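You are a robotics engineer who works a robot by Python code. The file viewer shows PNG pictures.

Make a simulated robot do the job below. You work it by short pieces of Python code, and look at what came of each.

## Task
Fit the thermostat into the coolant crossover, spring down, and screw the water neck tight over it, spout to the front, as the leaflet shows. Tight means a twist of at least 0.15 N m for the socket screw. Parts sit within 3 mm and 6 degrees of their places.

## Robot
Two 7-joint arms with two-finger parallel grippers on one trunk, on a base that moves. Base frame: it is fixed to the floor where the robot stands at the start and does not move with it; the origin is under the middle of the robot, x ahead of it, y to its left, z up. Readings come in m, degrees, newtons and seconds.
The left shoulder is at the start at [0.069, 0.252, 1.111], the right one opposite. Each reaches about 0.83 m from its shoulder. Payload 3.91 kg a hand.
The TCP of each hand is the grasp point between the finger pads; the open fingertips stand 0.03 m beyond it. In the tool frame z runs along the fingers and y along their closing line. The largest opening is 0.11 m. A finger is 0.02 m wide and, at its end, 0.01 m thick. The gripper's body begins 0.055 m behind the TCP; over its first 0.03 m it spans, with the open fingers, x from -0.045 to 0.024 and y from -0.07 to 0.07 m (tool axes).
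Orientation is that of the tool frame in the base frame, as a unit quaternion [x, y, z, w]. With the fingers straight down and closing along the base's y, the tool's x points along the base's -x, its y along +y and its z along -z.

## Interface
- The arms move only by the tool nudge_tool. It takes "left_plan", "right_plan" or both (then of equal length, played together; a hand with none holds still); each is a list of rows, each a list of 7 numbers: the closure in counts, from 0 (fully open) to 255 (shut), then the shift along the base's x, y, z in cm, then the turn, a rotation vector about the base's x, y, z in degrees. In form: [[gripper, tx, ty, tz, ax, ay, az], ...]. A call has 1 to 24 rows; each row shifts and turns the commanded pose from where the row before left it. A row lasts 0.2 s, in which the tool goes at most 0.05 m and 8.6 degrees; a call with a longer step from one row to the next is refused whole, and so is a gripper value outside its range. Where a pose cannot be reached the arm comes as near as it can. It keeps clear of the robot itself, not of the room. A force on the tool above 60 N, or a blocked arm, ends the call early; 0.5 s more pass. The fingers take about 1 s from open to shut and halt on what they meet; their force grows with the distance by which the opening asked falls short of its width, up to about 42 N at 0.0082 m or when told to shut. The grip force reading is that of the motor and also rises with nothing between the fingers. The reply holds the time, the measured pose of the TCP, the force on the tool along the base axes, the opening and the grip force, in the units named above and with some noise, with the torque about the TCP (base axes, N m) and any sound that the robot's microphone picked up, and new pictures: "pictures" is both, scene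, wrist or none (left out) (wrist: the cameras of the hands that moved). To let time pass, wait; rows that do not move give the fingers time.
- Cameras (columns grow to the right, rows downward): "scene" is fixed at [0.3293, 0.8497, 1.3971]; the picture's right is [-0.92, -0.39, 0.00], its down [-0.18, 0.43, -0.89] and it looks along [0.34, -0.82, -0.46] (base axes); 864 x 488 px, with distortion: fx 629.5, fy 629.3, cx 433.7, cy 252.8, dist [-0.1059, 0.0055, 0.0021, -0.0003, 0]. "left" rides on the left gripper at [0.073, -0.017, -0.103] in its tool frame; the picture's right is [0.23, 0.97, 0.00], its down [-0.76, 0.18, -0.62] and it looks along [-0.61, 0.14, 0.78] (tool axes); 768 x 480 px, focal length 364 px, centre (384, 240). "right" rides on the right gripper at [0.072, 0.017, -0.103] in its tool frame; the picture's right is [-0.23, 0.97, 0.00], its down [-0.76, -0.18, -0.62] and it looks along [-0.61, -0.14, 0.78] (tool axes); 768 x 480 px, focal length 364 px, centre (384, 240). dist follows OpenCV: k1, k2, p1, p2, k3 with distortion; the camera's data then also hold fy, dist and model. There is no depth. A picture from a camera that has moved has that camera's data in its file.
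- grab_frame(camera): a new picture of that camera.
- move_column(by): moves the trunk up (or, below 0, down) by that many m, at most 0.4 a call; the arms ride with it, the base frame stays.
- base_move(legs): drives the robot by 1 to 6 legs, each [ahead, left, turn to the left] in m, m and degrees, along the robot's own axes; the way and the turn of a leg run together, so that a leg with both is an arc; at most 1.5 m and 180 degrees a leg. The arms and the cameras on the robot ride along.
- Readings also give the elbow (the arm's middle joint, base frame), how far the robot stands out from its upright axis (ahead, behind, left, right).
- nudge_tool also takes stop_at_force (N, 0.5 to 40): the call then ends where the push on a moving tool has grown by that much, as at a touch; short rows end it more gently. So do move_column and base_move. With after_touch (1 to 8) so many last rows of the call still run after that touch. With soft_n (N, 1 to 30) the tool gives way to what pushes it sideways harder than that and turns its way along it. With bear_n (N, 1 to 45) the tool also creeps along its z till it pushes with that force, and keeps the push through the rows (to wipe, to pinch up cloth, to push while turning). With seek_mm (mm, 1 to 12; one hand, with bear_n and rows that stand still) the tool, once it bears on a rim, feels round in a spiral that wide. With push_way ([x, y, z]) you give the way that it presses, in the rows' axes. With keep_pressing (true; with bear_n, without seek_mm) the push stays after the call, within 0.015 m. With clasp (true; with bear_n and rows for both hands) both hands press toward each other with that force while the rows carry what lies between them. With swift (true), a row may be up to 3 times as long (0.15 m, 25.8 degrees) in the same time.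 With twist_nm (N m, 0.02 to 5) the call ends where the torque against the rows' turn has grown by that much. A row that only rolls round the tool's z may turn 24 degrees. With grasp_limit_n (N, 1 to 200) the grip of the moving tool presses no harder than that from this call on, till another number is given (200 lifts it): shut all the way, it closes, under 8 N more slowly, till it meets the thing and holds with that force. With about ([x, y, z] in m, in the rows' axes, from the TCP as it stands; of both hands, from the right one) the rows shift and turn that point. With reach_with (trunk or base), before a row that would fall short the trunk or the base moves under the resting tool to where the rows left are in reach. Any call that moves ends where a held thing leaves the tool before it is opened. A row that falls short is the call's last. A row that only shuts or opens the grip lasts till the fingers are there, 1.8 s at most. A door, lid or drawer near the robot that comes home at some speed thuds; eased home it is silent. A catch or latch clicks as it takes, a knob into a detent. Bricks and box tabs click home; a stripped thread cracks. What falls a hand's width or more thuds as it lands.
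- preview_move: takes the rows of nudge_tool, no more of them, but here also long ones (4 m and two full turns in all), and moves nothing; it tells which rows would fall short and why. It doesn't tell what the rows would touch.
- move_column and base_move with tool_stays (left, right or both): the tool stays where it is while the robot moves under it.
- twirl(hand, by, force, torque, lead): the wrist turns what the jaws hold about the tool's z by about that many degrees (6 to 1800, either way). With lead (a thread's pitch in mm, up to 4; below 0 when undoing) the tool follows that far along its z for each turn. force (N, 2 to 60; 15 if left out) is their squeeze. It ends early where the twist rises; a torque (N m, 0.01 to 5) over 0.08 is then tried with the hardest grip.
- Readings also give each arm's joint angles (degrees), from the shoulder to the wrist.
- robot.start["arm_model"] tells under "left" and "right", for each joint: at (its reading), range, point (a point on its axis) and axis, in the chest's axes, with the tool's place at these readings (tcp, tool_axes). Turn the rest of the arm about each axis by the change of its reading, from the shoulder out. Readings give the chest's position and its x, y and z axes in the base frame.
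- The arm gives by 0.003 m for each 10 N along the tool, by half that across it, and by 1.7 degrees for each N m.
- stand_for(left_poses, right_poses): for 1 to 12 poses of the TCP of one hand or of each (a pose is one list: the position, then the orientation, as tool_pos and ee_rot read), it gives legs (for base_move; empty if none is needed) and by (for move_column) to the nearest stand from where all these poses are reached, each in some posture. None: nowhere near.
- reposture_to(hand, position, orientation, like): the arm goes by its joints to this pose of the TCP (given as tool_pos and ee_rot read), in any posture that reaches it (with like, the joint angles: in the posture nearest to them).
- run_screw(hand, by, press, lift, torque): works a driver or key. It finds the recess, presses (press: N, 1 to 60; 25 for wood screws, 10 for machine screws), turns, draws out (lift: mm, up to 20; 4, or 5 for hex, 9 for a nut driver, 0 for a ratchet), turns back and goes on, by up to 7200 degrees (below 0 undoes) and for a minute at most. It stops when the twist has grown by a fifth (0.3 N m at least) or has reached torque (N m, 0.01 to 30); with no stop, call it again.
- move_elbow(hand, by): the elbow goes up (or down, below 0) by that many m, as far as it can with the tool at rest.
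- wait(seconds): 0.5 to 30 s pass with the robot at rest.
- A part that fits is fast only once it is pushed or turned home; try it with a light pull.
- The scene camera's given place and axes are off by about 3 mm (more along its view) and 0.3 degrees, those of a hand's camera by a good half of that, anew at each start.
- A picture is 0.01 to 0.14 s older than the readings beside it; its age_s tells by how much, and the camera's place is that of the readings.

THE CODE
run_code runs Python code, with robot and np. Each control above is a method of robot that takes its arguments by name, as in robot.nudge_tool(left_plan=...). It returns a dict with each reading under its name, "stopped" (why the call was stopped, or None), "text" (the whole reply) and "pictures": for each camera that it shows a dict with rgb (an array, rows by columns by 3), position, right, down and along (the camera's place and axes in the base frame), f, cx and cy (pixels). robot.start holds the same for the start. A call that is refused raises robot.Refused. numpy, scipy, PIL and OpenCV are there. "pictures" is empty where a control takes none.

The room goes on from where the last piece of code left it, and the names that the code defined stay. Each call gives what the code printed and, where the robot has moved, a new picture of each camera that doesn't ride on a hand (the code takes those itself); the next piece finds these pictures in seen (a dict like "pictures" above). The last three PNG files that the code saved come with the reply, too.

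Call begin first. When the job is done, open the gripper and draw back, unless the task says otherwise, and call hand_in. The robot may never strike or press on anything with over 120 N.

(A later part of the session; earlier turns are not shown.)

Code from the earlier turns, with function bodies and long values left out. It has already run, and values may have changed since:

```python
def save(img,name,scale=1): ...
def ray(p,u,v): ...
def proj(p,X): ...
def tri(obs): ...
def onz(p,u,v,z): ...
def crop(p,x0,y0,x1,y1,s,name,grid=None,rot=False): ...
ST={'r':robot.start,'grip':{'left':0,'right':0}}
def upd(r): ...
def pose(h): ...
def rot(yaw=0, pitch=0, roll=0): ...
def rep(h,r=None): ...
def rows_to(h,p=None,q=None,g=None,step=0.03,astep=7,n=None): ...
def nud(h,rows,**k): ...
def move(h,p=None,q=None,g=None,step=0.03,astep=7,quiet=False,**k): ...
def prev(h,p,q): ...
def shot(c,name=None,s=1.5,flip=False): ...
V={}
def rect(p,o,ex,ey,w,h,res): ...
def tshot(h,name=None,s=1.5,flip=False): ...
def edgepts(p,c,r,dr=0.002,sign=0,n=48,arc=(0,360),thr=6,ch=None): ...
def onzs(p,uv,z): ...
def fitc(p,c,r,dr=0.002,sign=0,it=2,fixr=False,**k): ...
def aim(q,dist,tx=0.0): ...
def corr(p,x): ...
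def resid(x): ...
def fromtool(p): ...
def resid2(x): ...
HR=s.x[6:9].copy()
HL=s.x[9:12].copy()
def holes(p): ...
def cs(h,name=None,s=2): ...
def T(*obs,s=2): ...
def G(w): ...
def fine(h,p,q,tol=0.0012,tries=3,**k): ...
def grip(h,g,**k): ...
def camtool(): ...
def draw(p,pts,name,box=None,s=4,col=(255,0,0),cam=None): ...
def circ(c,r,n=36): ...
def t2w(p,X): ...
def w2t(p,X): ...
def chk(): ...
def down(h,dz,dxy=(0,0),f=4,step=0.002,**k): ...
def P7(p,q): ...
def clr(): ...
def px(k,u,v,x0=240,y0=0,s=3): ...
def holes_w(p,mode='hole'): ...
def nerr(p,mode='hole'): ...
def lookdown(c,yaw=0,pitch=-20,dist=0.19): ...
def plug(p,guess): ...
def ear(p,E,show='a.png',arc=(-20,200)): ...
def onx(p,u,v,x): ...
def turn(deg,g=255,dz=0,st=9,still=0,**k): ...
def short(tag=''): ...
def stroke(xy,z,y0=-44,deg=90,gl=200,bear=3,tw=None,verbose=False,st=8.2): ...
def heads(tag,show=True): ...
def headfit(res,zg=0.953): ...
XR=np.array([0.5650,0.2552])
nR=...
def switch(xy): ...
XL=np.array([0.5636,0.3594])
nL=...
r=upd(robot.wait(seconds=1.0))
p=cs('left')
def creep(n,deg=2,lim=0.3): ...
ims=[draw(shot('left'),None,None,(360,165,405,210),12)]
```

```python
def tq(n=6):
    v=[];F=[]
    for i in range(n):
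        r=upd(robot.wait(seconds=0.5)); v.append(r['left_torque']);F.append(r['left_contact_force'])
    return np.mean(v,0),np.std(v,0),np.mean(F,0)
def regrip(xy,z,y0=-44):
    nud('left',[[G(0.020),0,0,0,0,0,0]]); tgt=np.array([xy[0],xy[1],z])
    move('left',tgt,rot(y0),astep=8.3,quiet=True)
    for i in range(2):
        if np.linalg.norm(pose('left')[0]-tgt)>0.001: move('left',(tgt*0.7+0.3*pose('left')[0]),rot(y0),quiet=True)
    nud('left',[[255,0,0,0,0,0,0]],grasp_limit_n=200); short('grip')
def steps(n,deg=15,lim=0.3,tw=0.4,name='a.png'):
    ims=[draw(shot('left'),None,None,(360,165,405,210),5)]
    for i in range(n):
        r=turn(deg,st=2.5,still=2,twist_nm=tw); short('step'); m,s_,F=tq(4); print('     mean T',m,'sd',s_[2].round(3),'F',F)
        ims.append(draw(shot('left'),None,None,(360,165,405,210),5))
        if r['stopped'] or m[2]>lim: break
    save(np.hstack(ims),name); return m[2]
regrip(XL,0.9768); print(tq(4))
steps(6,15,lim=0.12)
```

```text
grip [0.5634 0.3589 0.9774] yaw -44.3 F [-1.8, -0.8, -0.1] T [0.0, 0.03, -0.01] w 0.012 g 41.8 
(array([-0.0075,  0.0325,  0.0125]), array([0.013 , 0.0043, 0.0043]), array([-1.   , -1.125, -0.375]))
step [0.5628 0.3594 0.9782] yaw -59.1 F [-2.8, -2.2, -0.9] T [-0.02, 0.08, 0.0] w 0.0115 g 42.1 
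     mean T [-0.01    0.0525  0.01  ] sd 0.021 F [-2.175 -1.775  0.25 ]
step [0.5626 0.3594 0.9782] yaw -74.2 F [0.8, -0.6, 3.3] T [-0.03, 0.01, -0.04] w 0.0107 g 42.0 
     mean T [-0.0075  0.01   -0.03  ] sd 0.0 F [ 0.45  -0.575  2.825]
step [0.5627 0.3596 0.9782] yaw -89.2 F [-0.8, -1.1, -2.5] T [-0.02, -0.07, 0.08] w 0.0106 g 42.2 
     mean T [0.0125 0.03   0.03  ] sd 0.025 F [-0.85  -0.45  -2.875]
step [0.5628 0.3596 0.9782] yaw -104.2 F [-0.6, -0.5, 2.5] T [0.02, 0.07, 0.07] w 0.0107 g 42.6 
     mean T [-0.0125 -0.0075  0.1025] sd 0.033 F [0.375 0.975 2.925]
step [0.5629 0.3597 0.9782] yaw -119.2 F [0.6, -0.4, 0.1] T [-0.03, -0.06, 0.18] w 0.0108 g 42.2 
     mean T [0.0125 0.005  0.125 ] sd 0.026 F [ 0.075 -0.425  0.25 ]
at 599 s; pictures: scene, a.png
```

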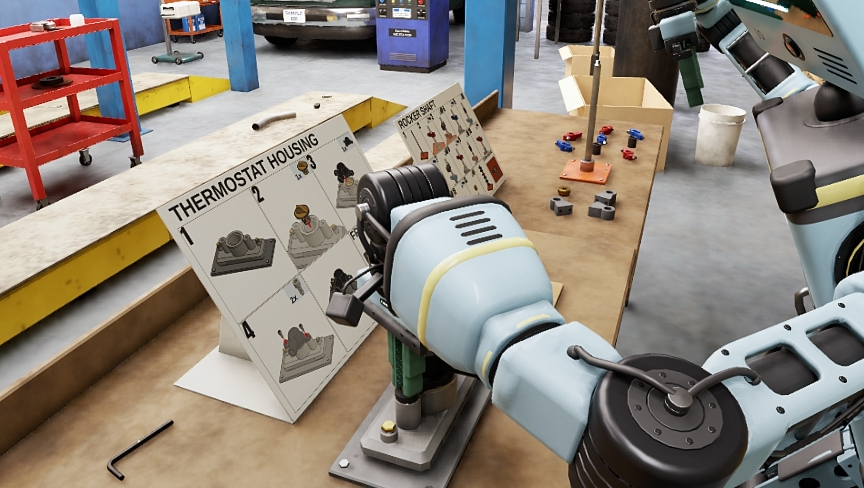

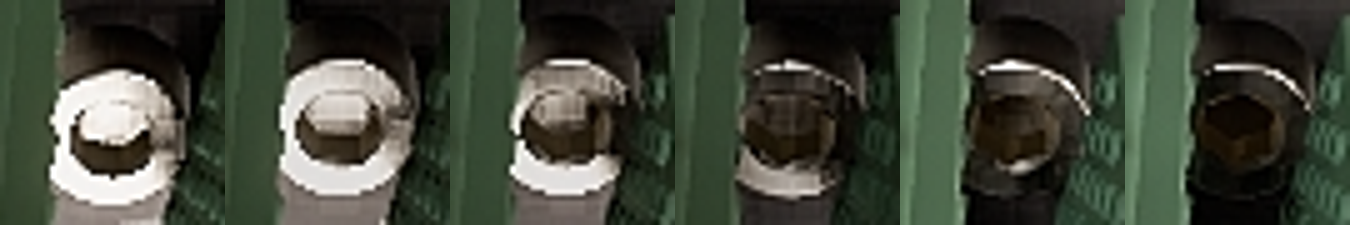

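```python
def steps(n,deg=15,lim=0.3,tw=0.4,name='a.png'):
    ims=[draw(shot('left'),None,None,(365,170,403,208),9)]
    for i in range(n):
        r=turn(deg,st=2.0,still=2,twist_nm=tw); short('step'); m,s_,F=tq(4); print('     mean T',m,'sd',s_[2].round(3),'F',F)
        ims.append(draw(shot('left'),None,None,(365,170,403,208),9))
        if r['stopped'] or m[2]>lim: break
    im=np.hstack(ims).astype(float); im=(255*(im/255)**0.55).astype(np.uint8)
    save(im,name); return m[2]
steps(4,7,lim=0.28)
```

```text
step [0.5631 0.3599 0.9782] yaw -126.3 F [-0.3, 0.3, 0.4] T [-0.03, -0.03, 0.12] w 0.011 g 41.8 
     mean T [ 0.0125 -0.01    0.1075] sd 0.029 F [ 0.475 -0.575  0.   ]
step [0.5633 0.3599 0.9782] yaw -133.0 F [-1.1, 3.3, -0.4] T [0.05, -0.05, 0.14] w 0.0111 g 42.0 
     mean T [0.025  0.     0.1375] sd 0.008 F [-0.95   2.625  0.625]
step [0.5632 0.3596 0.9782] yaw -139.9 F [2.6, 0.8, 0.3] T [0.04, -0.07, 0.17] w 0.0113 g 41.9 
     mean T [ 0.0325 -0.05    0.0975] sd 0.019 F [ 2.75   1.125 -0.25 ]
step [0.5639 0.3586 0.9775] yaw -147.1 F [-0.6, 0.4, 0.7] T [-0.06, 0.0, 0.15] w 0.012 g 42.0 
     mean T [ 0.     -0.0025  0.1225] sd 0.008 F [0.125 0.375 0.025]
at 614 s; pictures: scene, a.png
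```

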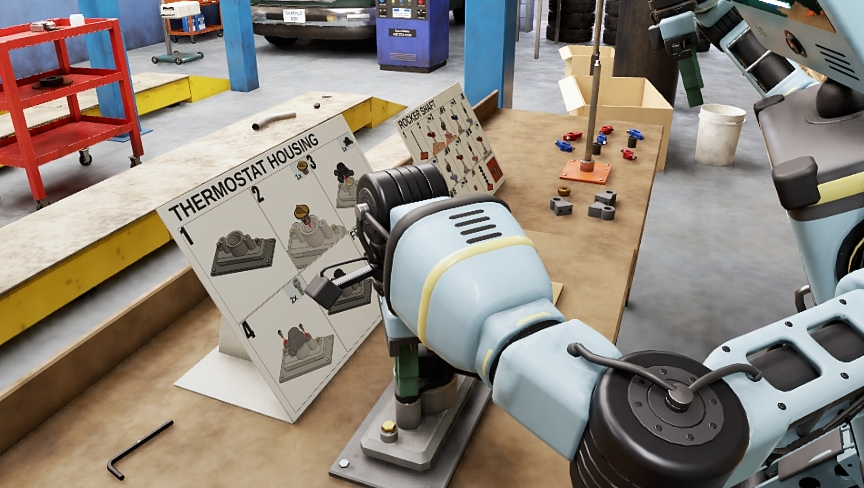

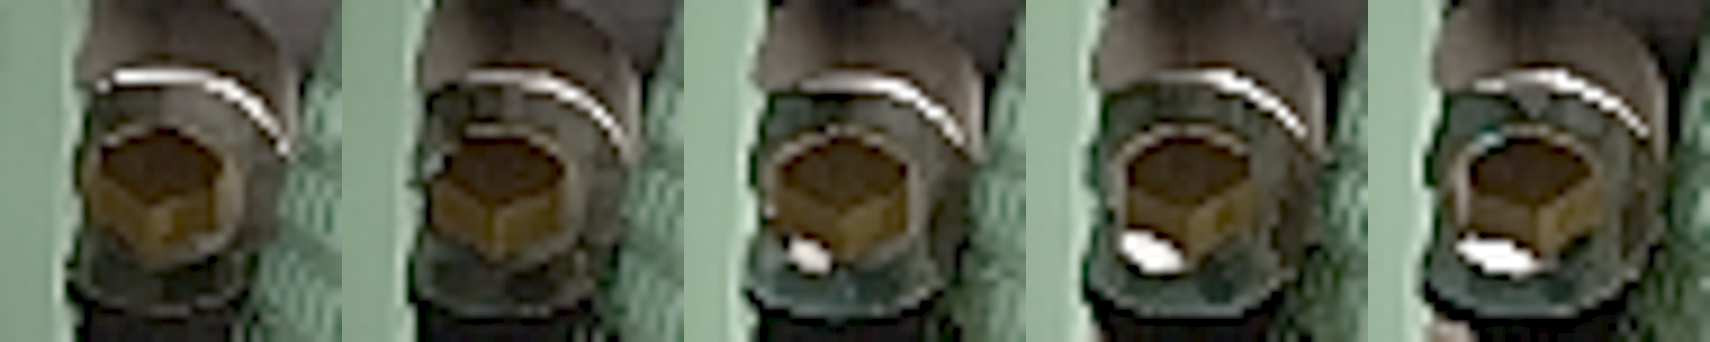

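```python
r=switch(XR)
if not r['stopped']:
  for i in range(8):
    r=stroke(XR,0.9773,tw=0.11,bear=0,st=5,verbose=True); nR+=90
    if r['stopped']: break
print(nR,nL)
p=cs('left'); draw(p,None,'a.png',(300,100,470,260),6)
```

```text
left t 622.0 pos [0.5652 0.2536 0.994 ] ypr [-44.6  -0.1  -0.3] F [0.3, 1.0, -0.6] T [-0.01, 0.0, 0.0] w 0.0199 g 0.0 J [120.7, 41.6, -81.1, 93.5, 92.5, -100.3, 7.2] stop None
    ["left joints allow a turn about the tool's z of: [180.0, -160.0]"]
left t 623.4 pos [0.5649 0.2545 0.9806] ypr [-44.3  -0.1  -0.3] F [-0.7, 0.5, -0.2] T [-0.01, 0.0, -0.02] w 0.0199 g 0.1 J [119.3, 41.9, -81.4, 94.1, 91.4, -99.1, 7.5] stop None
    ["left joints allow a turn about the tool's z of: [180.0, -160.0]"]
 grip [0.5644 0.2549 0.9776] yaw -43.8 F [1.5, 1.0, 0.2] T [0.03, -0.06, 0.01] w 0.0113 g 42.2 
turn [0.5657 0.2545 0.976 ] yaw -134.1 F [-3.3, -1.6, -1.0] T [-0.06, 0.02, 0.01] w 0.0113 g 42.3 
 grip [0.564  0.2563 0.9775] yaw -44.0 F [-0.7, -0.2, 0.6] T [-0.04, 0.03, -0.01] w 0.0121 g 41.9 
turn [0.566  0.2546 0.9773] yaw -134.4 F [5.4, 0.3, 0.0] T [-0.06, -0.19, -0.02] w 0.0121 g 41.8 
 grip [0.5647 0.2561 0.9772] yaw -44.3 F [-1.1, 0.2, 1.2] T [0.04, 0.01, 0.0] w 0.0105 g 41.9 
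turn [0.5659 0.2553 0.9763] yaw -133.8 F [3.4, -1.8, -0.2] T [-0.05, -0.05, -0.01] w 0.0104 g 42.0 
 grip [0.5647 0.2561 0.9784] yaw -44.4 F [-4.5, -4.0, -0.3] T [-0.01, 0.05, -0.04] w 0.0118 g 41.6 
turn [0.5663 0.2562 0.9767] yaw -134.4 F [4.6, -3.7, -0.7] T [-0.05, 0.04, 0.02] w 0.0118 g 41.6 
 grip [0.5646 0.2554 0.9776] yaw -44.1 F [0.0, -0.5, 0.8] T [-0.04, 0.03, 0.01] w 0.0105 g 42.0 
turn [0.5649 0.2555 0.9777] yaw -104.9 F [-0.9, 0.1, -0.4] T [0.01, -0.03, -0.05] w 0.0104 g 42.0 ['stopped in row 13 (left hand): the torque grew by the amount asked; the commanded pose is now the measured one']
1845 1935
at 666 s; pictures: scene, a.png
```

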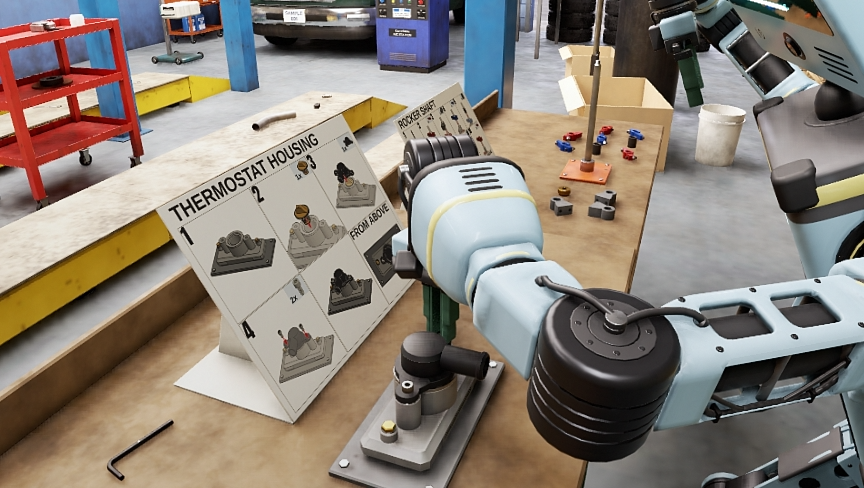

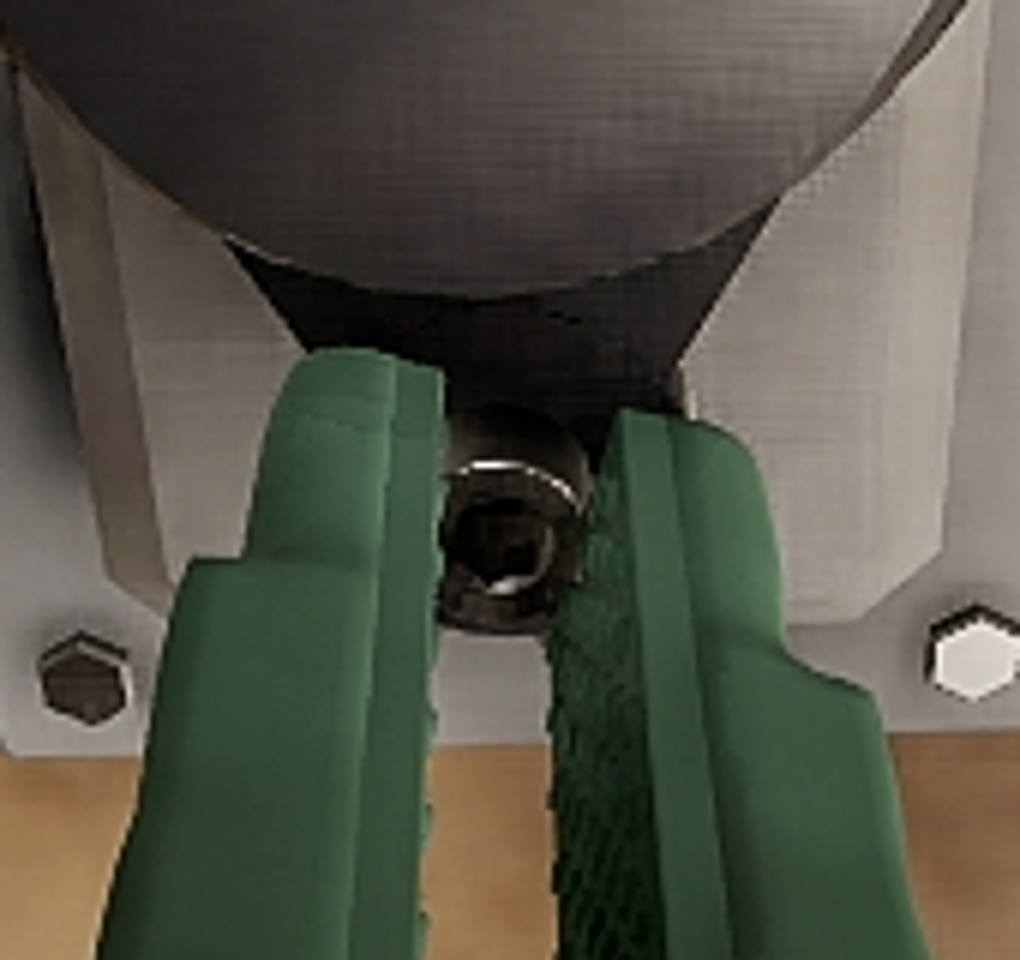

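```python
steps(4,10,lim=0.28)
```

```text
step [0.5649 0.2555 0.9777] yaw -114.3 F [0.9, 0.1, 2.8] T [-0.02, -0.06, 0.05] w 0.0104 g 42.0 
     mean T [-0.0075 -0.005   0.0275] sd 0.008 F [0.8   0.225 2.475]
step [0.5649 0.2555 0.9776] yaw -124.3 F [0.2, -0.1, 0.8] T [-0.03, -0.03, 0.09] w 0.0104 g 41.9 
     mean T [-0.0475  0.      0.0225] sd 0.029 F [0.4  0.2  0.05]
step [0.565  0.2555 0.9776] yaw -134.2 F [-1.6, 2.5, 1.3] T [0.02, 0.04, 0.09] w 0.0105 g 41.9 
     mean T [0.0175 0.01   0.035 ] sd 0.039 F [-1.5   2.35  0.2 ]
step [0.5649 0.2554 0.9776] yaw -144.1 F [-0.2, -0.5, 0.3] T [0.02, -0.07, 0.11] w 0.0105 g 41.7 
     mean T [0.01   0.0075 0.0475] sd 0.048 F [ 0.175 -0.15  -0.3  ]
at 682 s; pictures: scene, a.png
```

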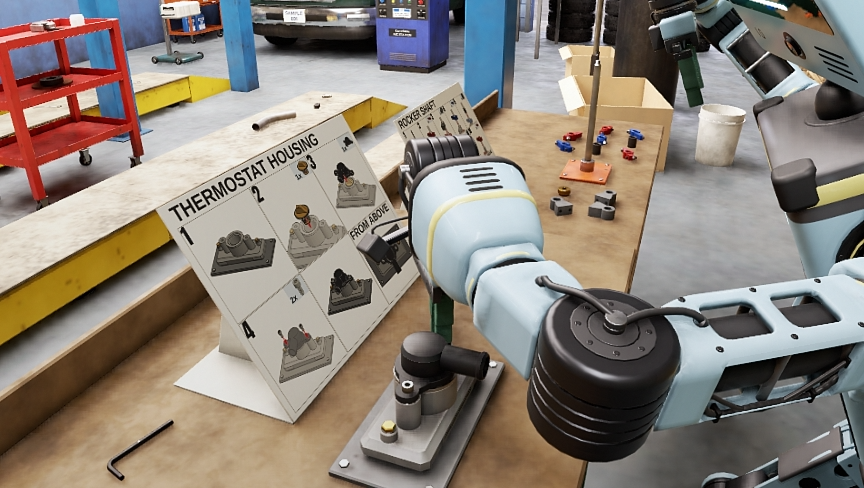

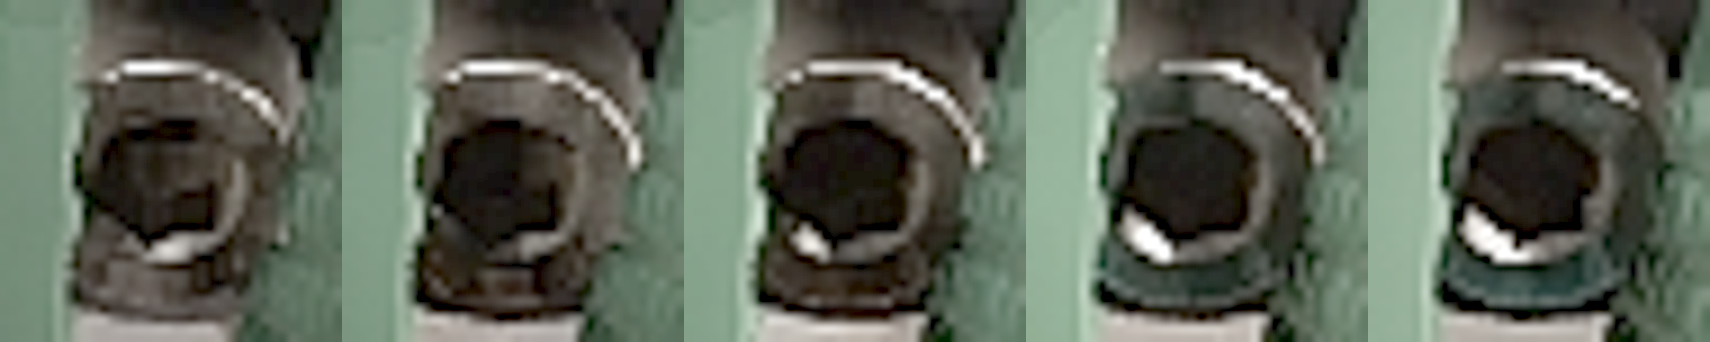

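```python
regrip(XR,0.9765,-84)
steps(4,12,lim=0.28)
```

```text
grip [0.5648 0.2555 0.976 ] yaw -84.2 F [-0.5, 0.6, 0.6] T [0.01, 0.01, -0.01] w 0.0112 g 42.5 
step [0.565  0.2557 0.9761] yaw -96.2 F [-2.3, 0.1, -2.9] T [-0.02, -0.07, 0.07] w 0.0117 g 42.0 
     mean T [-0.015   0.0125  0.0475] sd 0.018 F [-0.925 -0.725 -3.8  ]
step [0.5657 0.2554 0.9751] yaw -108.2 F [0.3, -1.2, -1.6] T [0.04, 0.05, 0.05] w 0.0122 g 42.0 
     mean T [-0.0175 -0.0025  0.0725] sd 0.013 F [-0.575 -0.475 -1.3  ]
step [0.5659 0.2553 0.9752] yaw -120.1 F [-1.2, 0.0, -4.4] T [0.01, 0.01, 0.08] w 0.0123 g 42.0 
     mean T [0.0375 0.055  0.0575] sd 0.029 F [-1.375 -0.525 -3.45 ]
step [0.566  0.255  0.9754] yaw -132.2 F [-2.5, 1.4, -4.0] T [0.03, 0.05, 0.07] w 0.0122 g 42.1 
     mean T [ 0.0575  0.0475 -0.0325] sd 0.015 F [-2.625  1.8   -3.9  ]
at 702 s; pictures: scene, a.png
```

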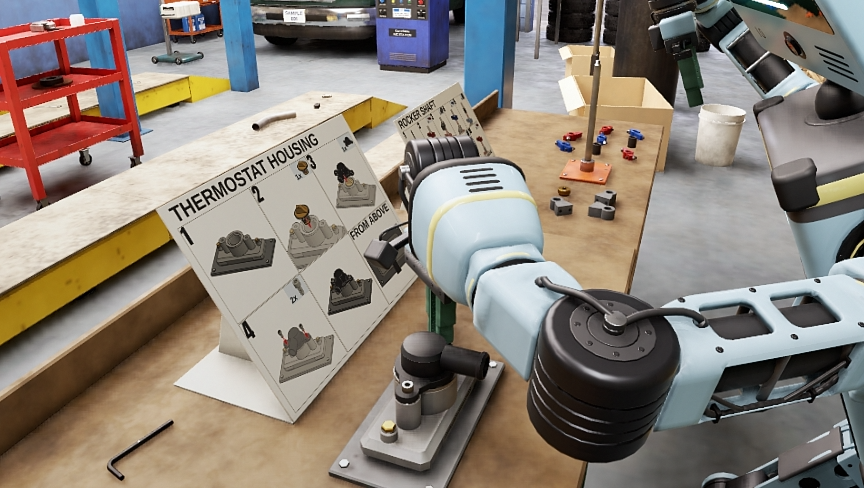

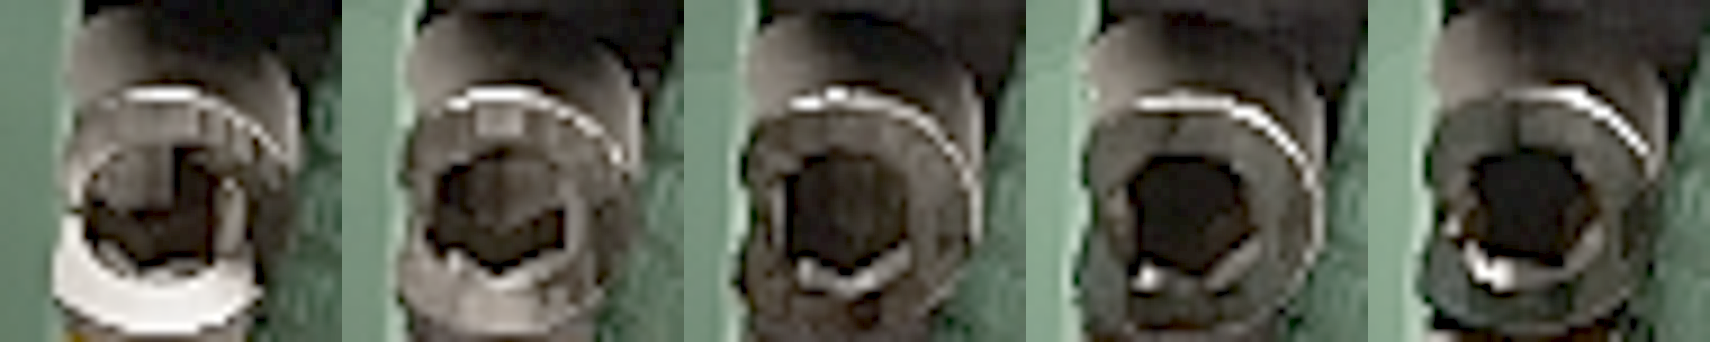

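```python
nud('left',[[G(0.022),0,0,0,0,0,0]]); move('left',[0.565,0.255,1.025],None,step=0.008,quiet=True)
res=heads('m2'); headfit(res)
def topview(p,c,half=0.010,res=0.00004):
    # rectified, as seen from the robot: up = +x, left = +y
    im=rect(p,[c[0]+half,c[1]+half,c[2]],[0,-1,0],[-1,0,0],2*half,2*half,res).astype(float)
    return (255*(im/255)**0.7).astype(np.uint8)
ZH=0.951
rows=[]
for p in res.values():
    rows.append(np.hstack([topview(p,fitc(p,[c[0]+0.0005,c[1]+0.0005,ZH],0.0064,0.0018,-1,fixr=True)[0]) for c in(HL,HR)]))
save(np.vstack(rows),'b.png')
```

```text
L head [0.5628 0.3595 0.9474] ear [0.5632 0.3601 0.9397] diff mm [-0.47   -0.6539  7.6836]
R head [0.5645 0.2532 0.9478] ear [0.565  0.2537 0.9398] diff mm [-0.4674 -0.5266  7.9769]
at 715 s; pictures: scene, a.png, b.png
```

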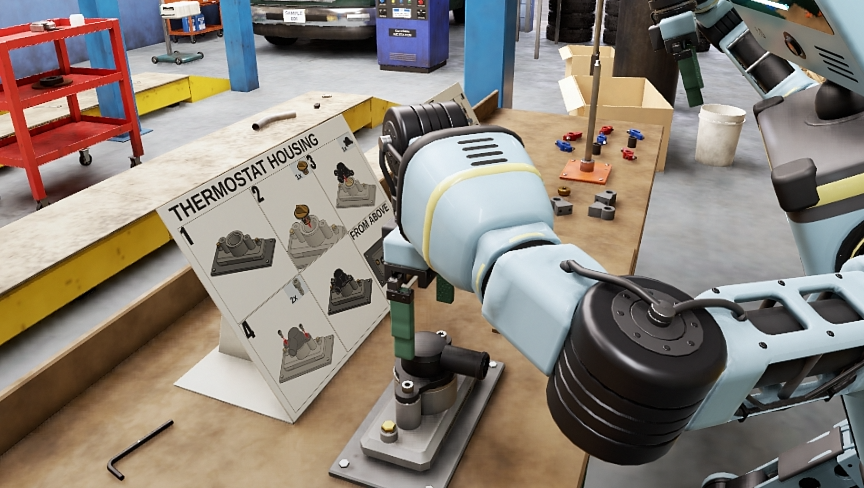

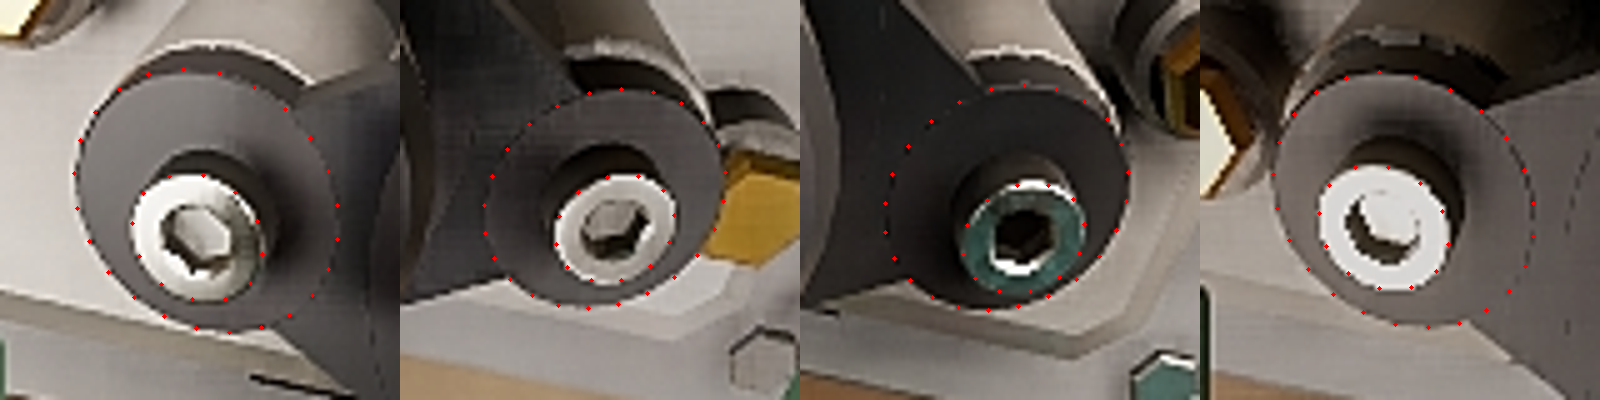

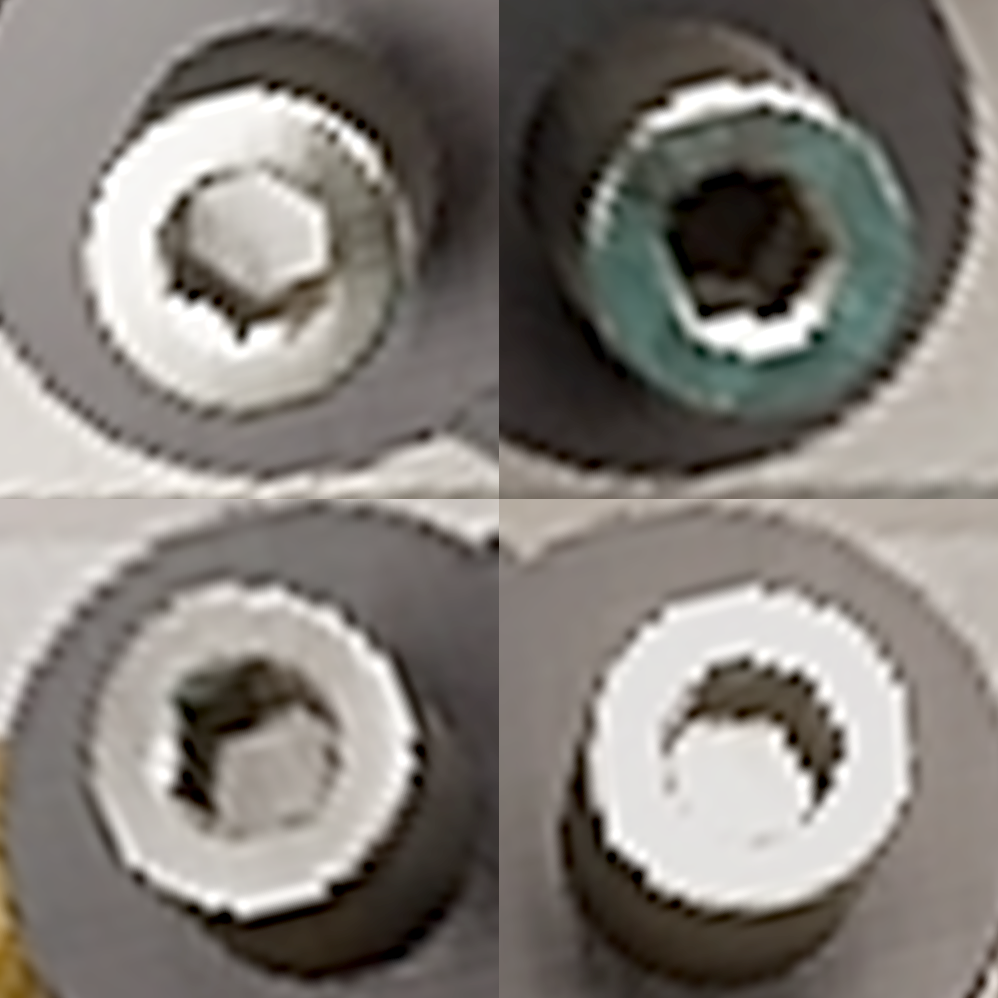

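```python
move('left',[0.52,0.40,1.18],rot(35,15),g=0)
p=cs('left'); V['k0']=p; save(p['rgb'][::-1,::-1],'a.png',1.6)
move('left',[0.45,0.45,1.22],rot(80,20),g=0)
p=cs('left'); V['k00']=p; save(p['rgb'][::-1,::-1],'b.png',1.6)
```

```text
left t 716.4 pos [0.5205 0.4013 1.1825] ypr [35.2 14.8 -0.5] F [0.2, 0.6, -0.1] T [0.04, 0.01, 0.03] w 0.1096 g 0.1 J [147.5, 57.5, -84.7, 95.5, 94.4, -112.8, 71.6] stop None
    ["left joints allow a turn about the tool's z of: [240.0, -100.0]"]
left t 718.3 pos [0.4751 0.4341 1.2061] ypr [65.  18.6  0.5] F [0.5, -0.9, -0.2] T [-0.01, 0.01, 0.01] w 0.1096 g 0.1 J [168.7, 58.7, -107.7, 98.4, 99.6, -115.6, 97.8] stop None
    ['left hand out of reach, approached as far as the arm can: row 5 (row 5: joint 1, 6 at its end (1 is at the shoulder); short by 0.005 m and 2.0 degrees)', "left joints allow a turn about the tool's z of: [270.0, -70.0]"]
at 719 s; pictures: scene, a.png, b.png
```

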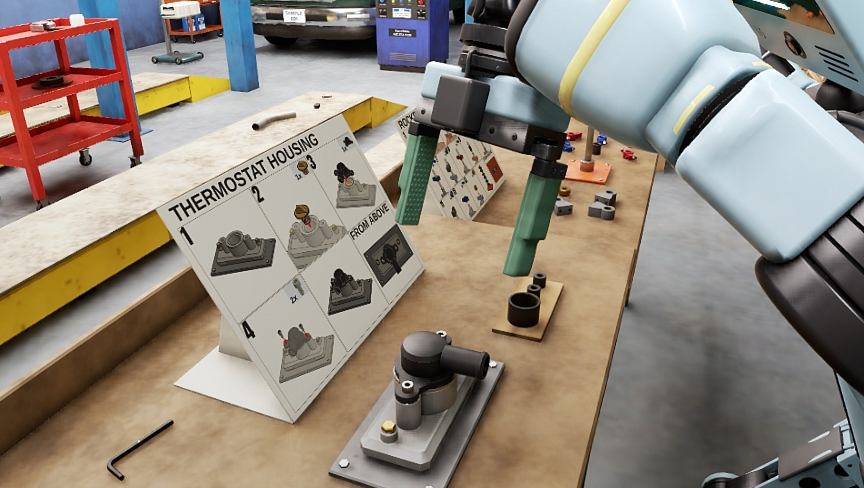

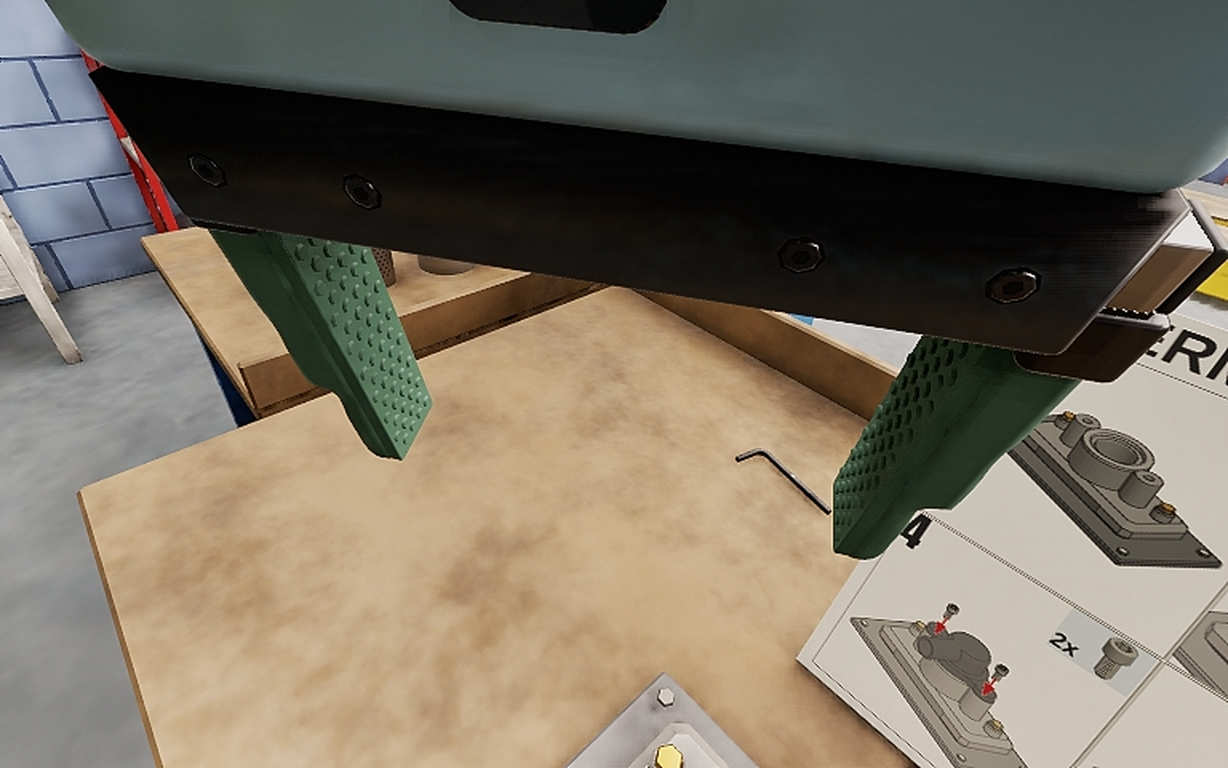

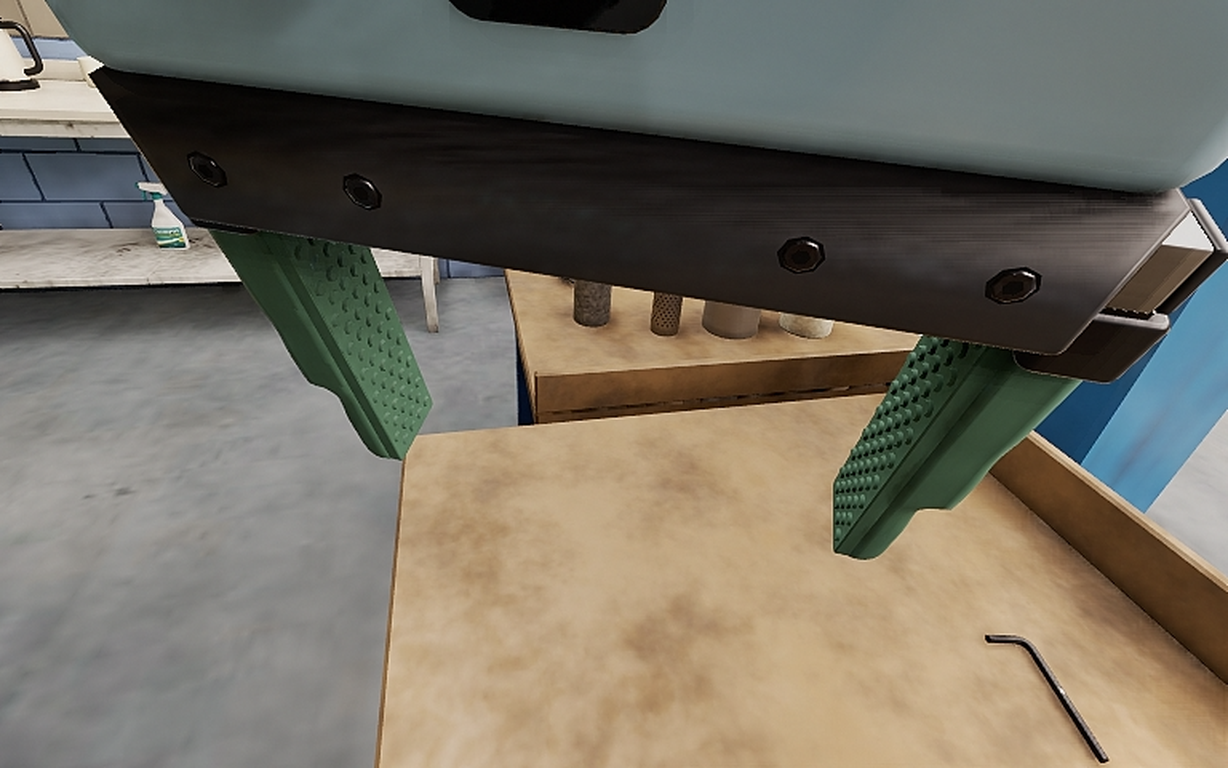

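```python
move('left',[0.50,0.33,1.12],rot(-40),g=0)
lp=[P7([0.856,0.48,0.893],rot(-101)),P7([0.856,0.48,1.0],rot(-101))]
rp=[P7([0.563,0.359,1.0],rot(0)),P7([0.565,0.255,1.0],rot(0)),P7([0.563,0.359,1.05],rot(0))]
print(robot.stand_for(left_poses=lp)['text']); print(robot.stand_for(left_poses=lp,right_poses=rp)['text']); print(robot.stand_for(right_poses=rp)['text'])
print(ST['r']['robot x, y, heading'],ST['r']['chest position'],ST['r']['trunk travel left (down, up)'],pose('right')[0])
```

```text
left t 722.4 pos [0.5008 0.3287 1.1211] ypr [-40.1  -0.4  -0. ] F [0.3, 0.4, 0.8] T [-0.02, 0.02, -0.03] w 0.1096 g 0.1 J [151.7, 53.4, -99.6, 99.3, 111.9, -103.6, 6.2] stop None
    ["left joints allow a turn about the tool's z of: [180.0, -170.0]"]
legs: [[0.225, 0.075, 0.0], [0.0, 0.0, -15.0]]
by: 0.0
legs: [[0.225, 0.375, 0.0], [0.0, 0.0, -15.0]]
by: 0.0
legs: [[0.15, 0.225, 0.0]]
by: 0.0
[0.0245, 0.0182, 0.3] [0.0751, 0.0197, 1.1217] [-0.379, 0.136] [ 0.3245 -0.2008  1.1986]
at 722 s; pictures: scene
```

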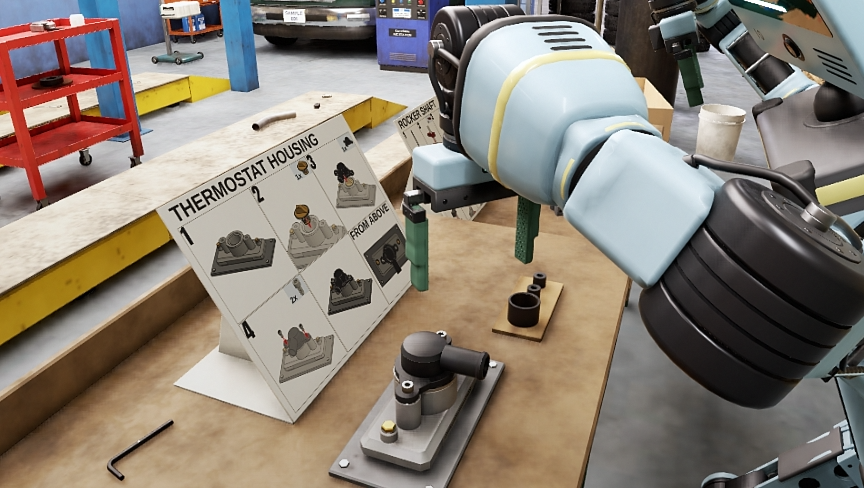

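```python
r=upd(robot.base_move(legs=[[0,0.31,0],[0.105,0,0],[0,0,-20]])); rep('left'); rep('right'); print(r['robot x, y, heading'],r['left_elbow'],r['chest position'])
prev('left',[0.856,0.48,1.0],rot(-101)); prev('left',[0.856,0.48,0.892],rot(-101))
prev('right',[0.563,0.359,1.0],rot(0)); prev('right',[0.565,0.255,1.0],rot(0))
```

```text
left t 727.7 pos [0.6784 0.4623 1.1195] ypr [-59.7  -0.3   0.2] F [0.2, 0.7, -1.1] T [-0.02, 0.01, 0.01] w 0.1096 g 0.0 J [151.6, 53.5, -99.6, 99.4, 111.9, -103.6, 6.4] stop None
right t 727.7 pos [0.3343 0.023  1.2002] ypr [-19.3 -22.1  -0.1] F [0.2, 0.1, 0.0] T [0.0, 0.0, 0.01] w 0.11 g 0.0 J [157.9, 49.4, -87.5, 113.6, -29.8, 113.7, -101.0] stop None
[0.1281, 0.3319, -19.3] [0.534, 0.7206, 1.2257] [0.1732, 0.3139, 1.1225]
every row is in reach
every row is in reach
right hand would fall short: row 6 (row 6: the arm would meet the robot's body; short by 0.037 m and 2.0 degrees; the last pose is in reach with the trunk moved by 0.05 m; with reach_with the robot looks for a place from which the rows are in reach)
every row is in reach
at 728 s; pictures: scene
```

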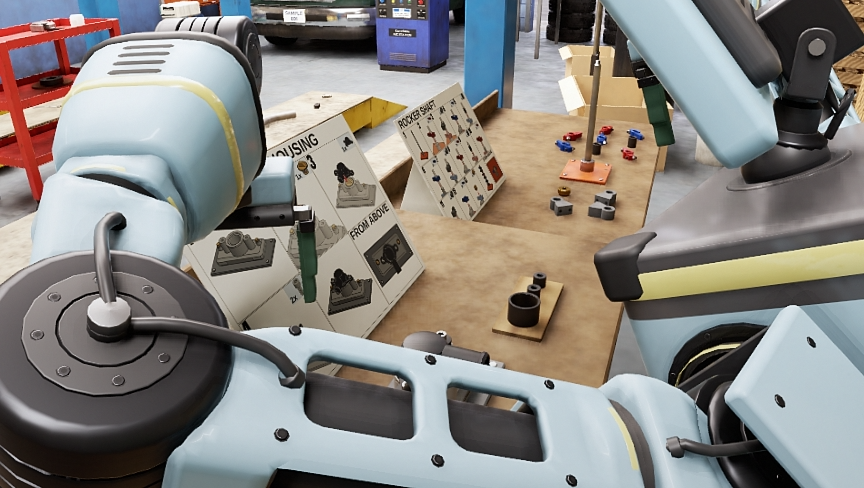

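```python
move('left',[0.76,0.53,1.08],rot(-70),g=G(0.05),quiet=True)
move('left',[0.85,0.52,1.0],rot(-101),step=0.015); print(ST['r']['left_elbow'])
V['k1']=cs('left')
move('left',[0.85,0.52,0.97],rot(-10),step=0.015); print(ST['r']['left_elbow'])
V['k2']=cs('left')
draw(V['k1'],None,'a.png',(230,0,560,330),3); draw(V['k2'],None,'b.png',(130,0,560,330),3)
```

```text
left t 731.7 pos [0.8501 0.5227 1.0014] ypr [-101.3   -0.     0. ] F [0.4, 0.1, 0.2] T [-0.03, -0.02, 0.0] w 0.0495 g 0.1 J [132.9, 45.4, -102.5, 60.8, 99.9, -92.9, -67.4] stop None
    ["left joints allow a turn about the tool's z of: [100.0, -240.0]"]
[0.5793, 0.6692, 1.1731]
left t 735.6 pos [0.8506 0.5193 0.9689] ypr [-9.6 -0.1 -0.1] F [0.2, -0.2, -0.5] T [0.01, 0.0, 0.0] w 0.0495 g 0.1 J [129.5, 45.4, -103.6, 61.3, 99.6, -88.9, 24.6] stop None
    ["left joints allow a turn about the tool's z of: [190.0, -150.0]"]
[0.5823, 0.6693, 1.1588]
at 736 s; pictures: scene, a.png, b.png
```

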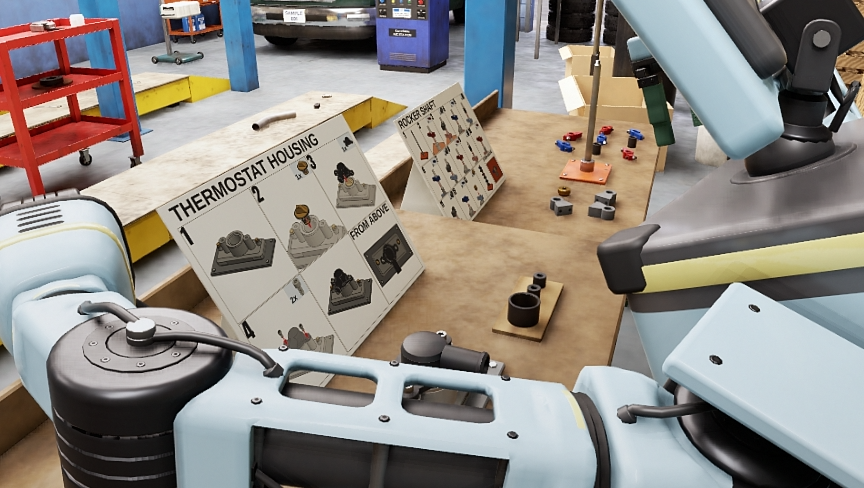

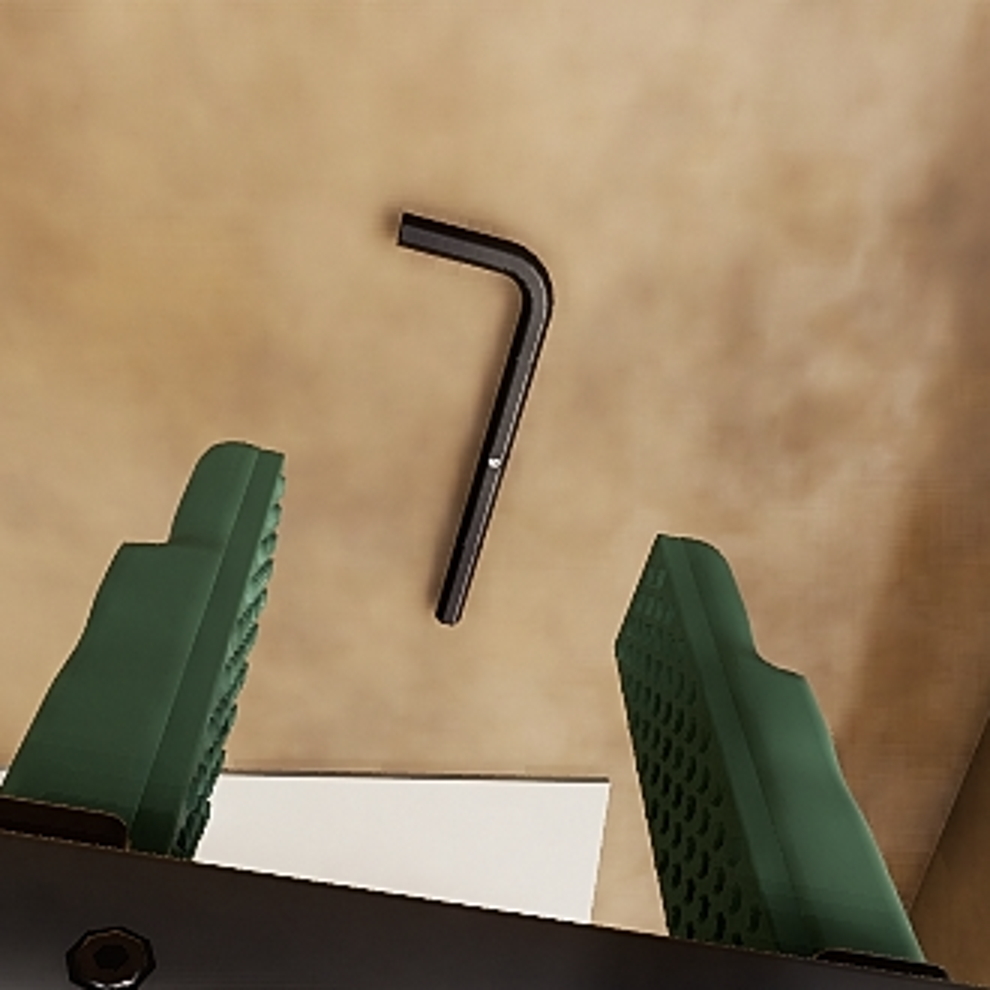

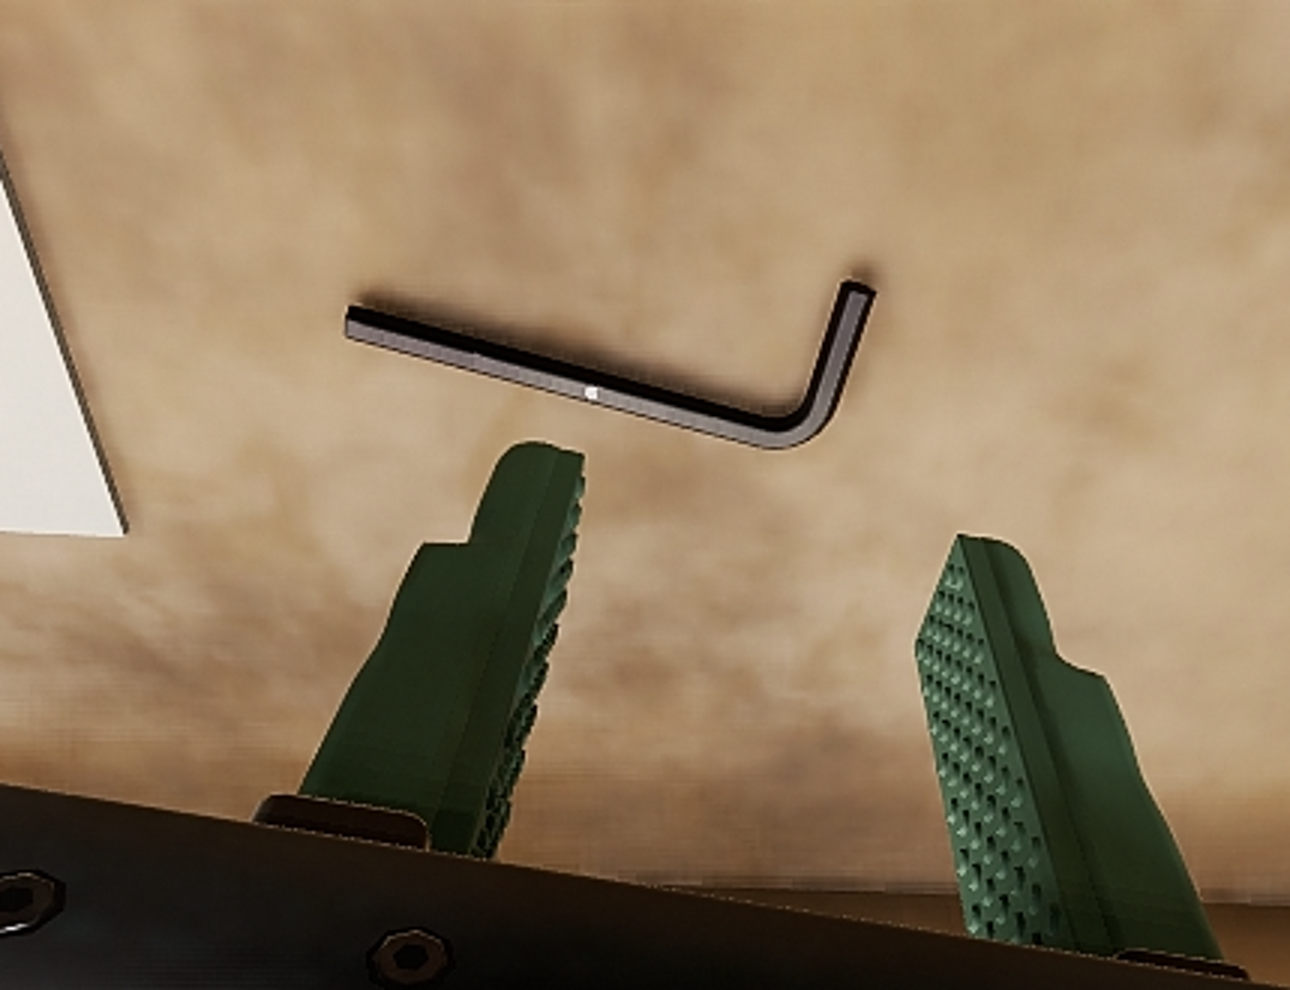

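```python
KM,r_=tri([px('k1',495,463,230),px('k2',591,392,130)]); print('mark',KM,r_)
KE,r_=tri([px('k1',447,620,230),px('k2',347,322,130)]); print('end',KE,r_)
KT,r_=tri([px('k1',401,229,230),px('k2',859,287,130)]); print('tip',KT,r_)
zc=0.863
def line(k,x0,a,b): return onz(*px(k,*a,x0),zc),onz(*px(k,*b,x0),zc)
def isect(l1,l2):
    t=np.linalg.lstsq(np.c_[(l1[1]-l1[0])[:2],-(l2[1]-l2[0])[:2]],(l2[0]-l1[0])[:2],rcond=None)[0]; return l1[0]+t[0]*(l1[1]-l1[0])
for k,x0,l,s_ in(('k1',230,((447,620),(533,320)),((401,229),(490,252))),('k2',130,((347,322),(740,426)),((859,287),(827,380)))):
    l1=line(k,x0,*l); l2=line(k,x0,*s_); B_=isect(l1,l2); print(k,l1[0],l2[0],B_,np.linalg.norm(l1[0]-B_),np.linalg.norm(l2[0]-B_),np.degrees(np.arctan2(*(l1[0]-B_)[1::-1])))
save(np.hstack([rect(V[k],[0.89,0.56,0.863],[0,-1,0],[-1,0,0],0.13,0.08,0.00015) for k in('k1','k2')]),'a.png')
```

```text
mark [0.8589 0.4861 0.8634] [[0.2, 0.3], [0.3, -0.3]]
end [0.8489 0.4393 0.8611] [[0.3, 0.4], [0.5, -0.4]]
tip [0.8362 0.5371 0.8605] [[0.3, 0.3], [0.3, -0.3]]
k1 [0.8486 0.4409 0.863 ] [0.8361 0.5379 0.863 ] [0.8675 0.5315 0.863 ] 0.09259782381234935 0.032028482034999375 -101.75899385460156
k2 [0.8485 0.4397 0.863 ] [0.8356 0.5367 0.863 ] [0.8674 0.5294 0.863 ] 0.09171272051968057 0.03256507363548848 -101.89463264738612
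at 736 s; pictures: a.png
```

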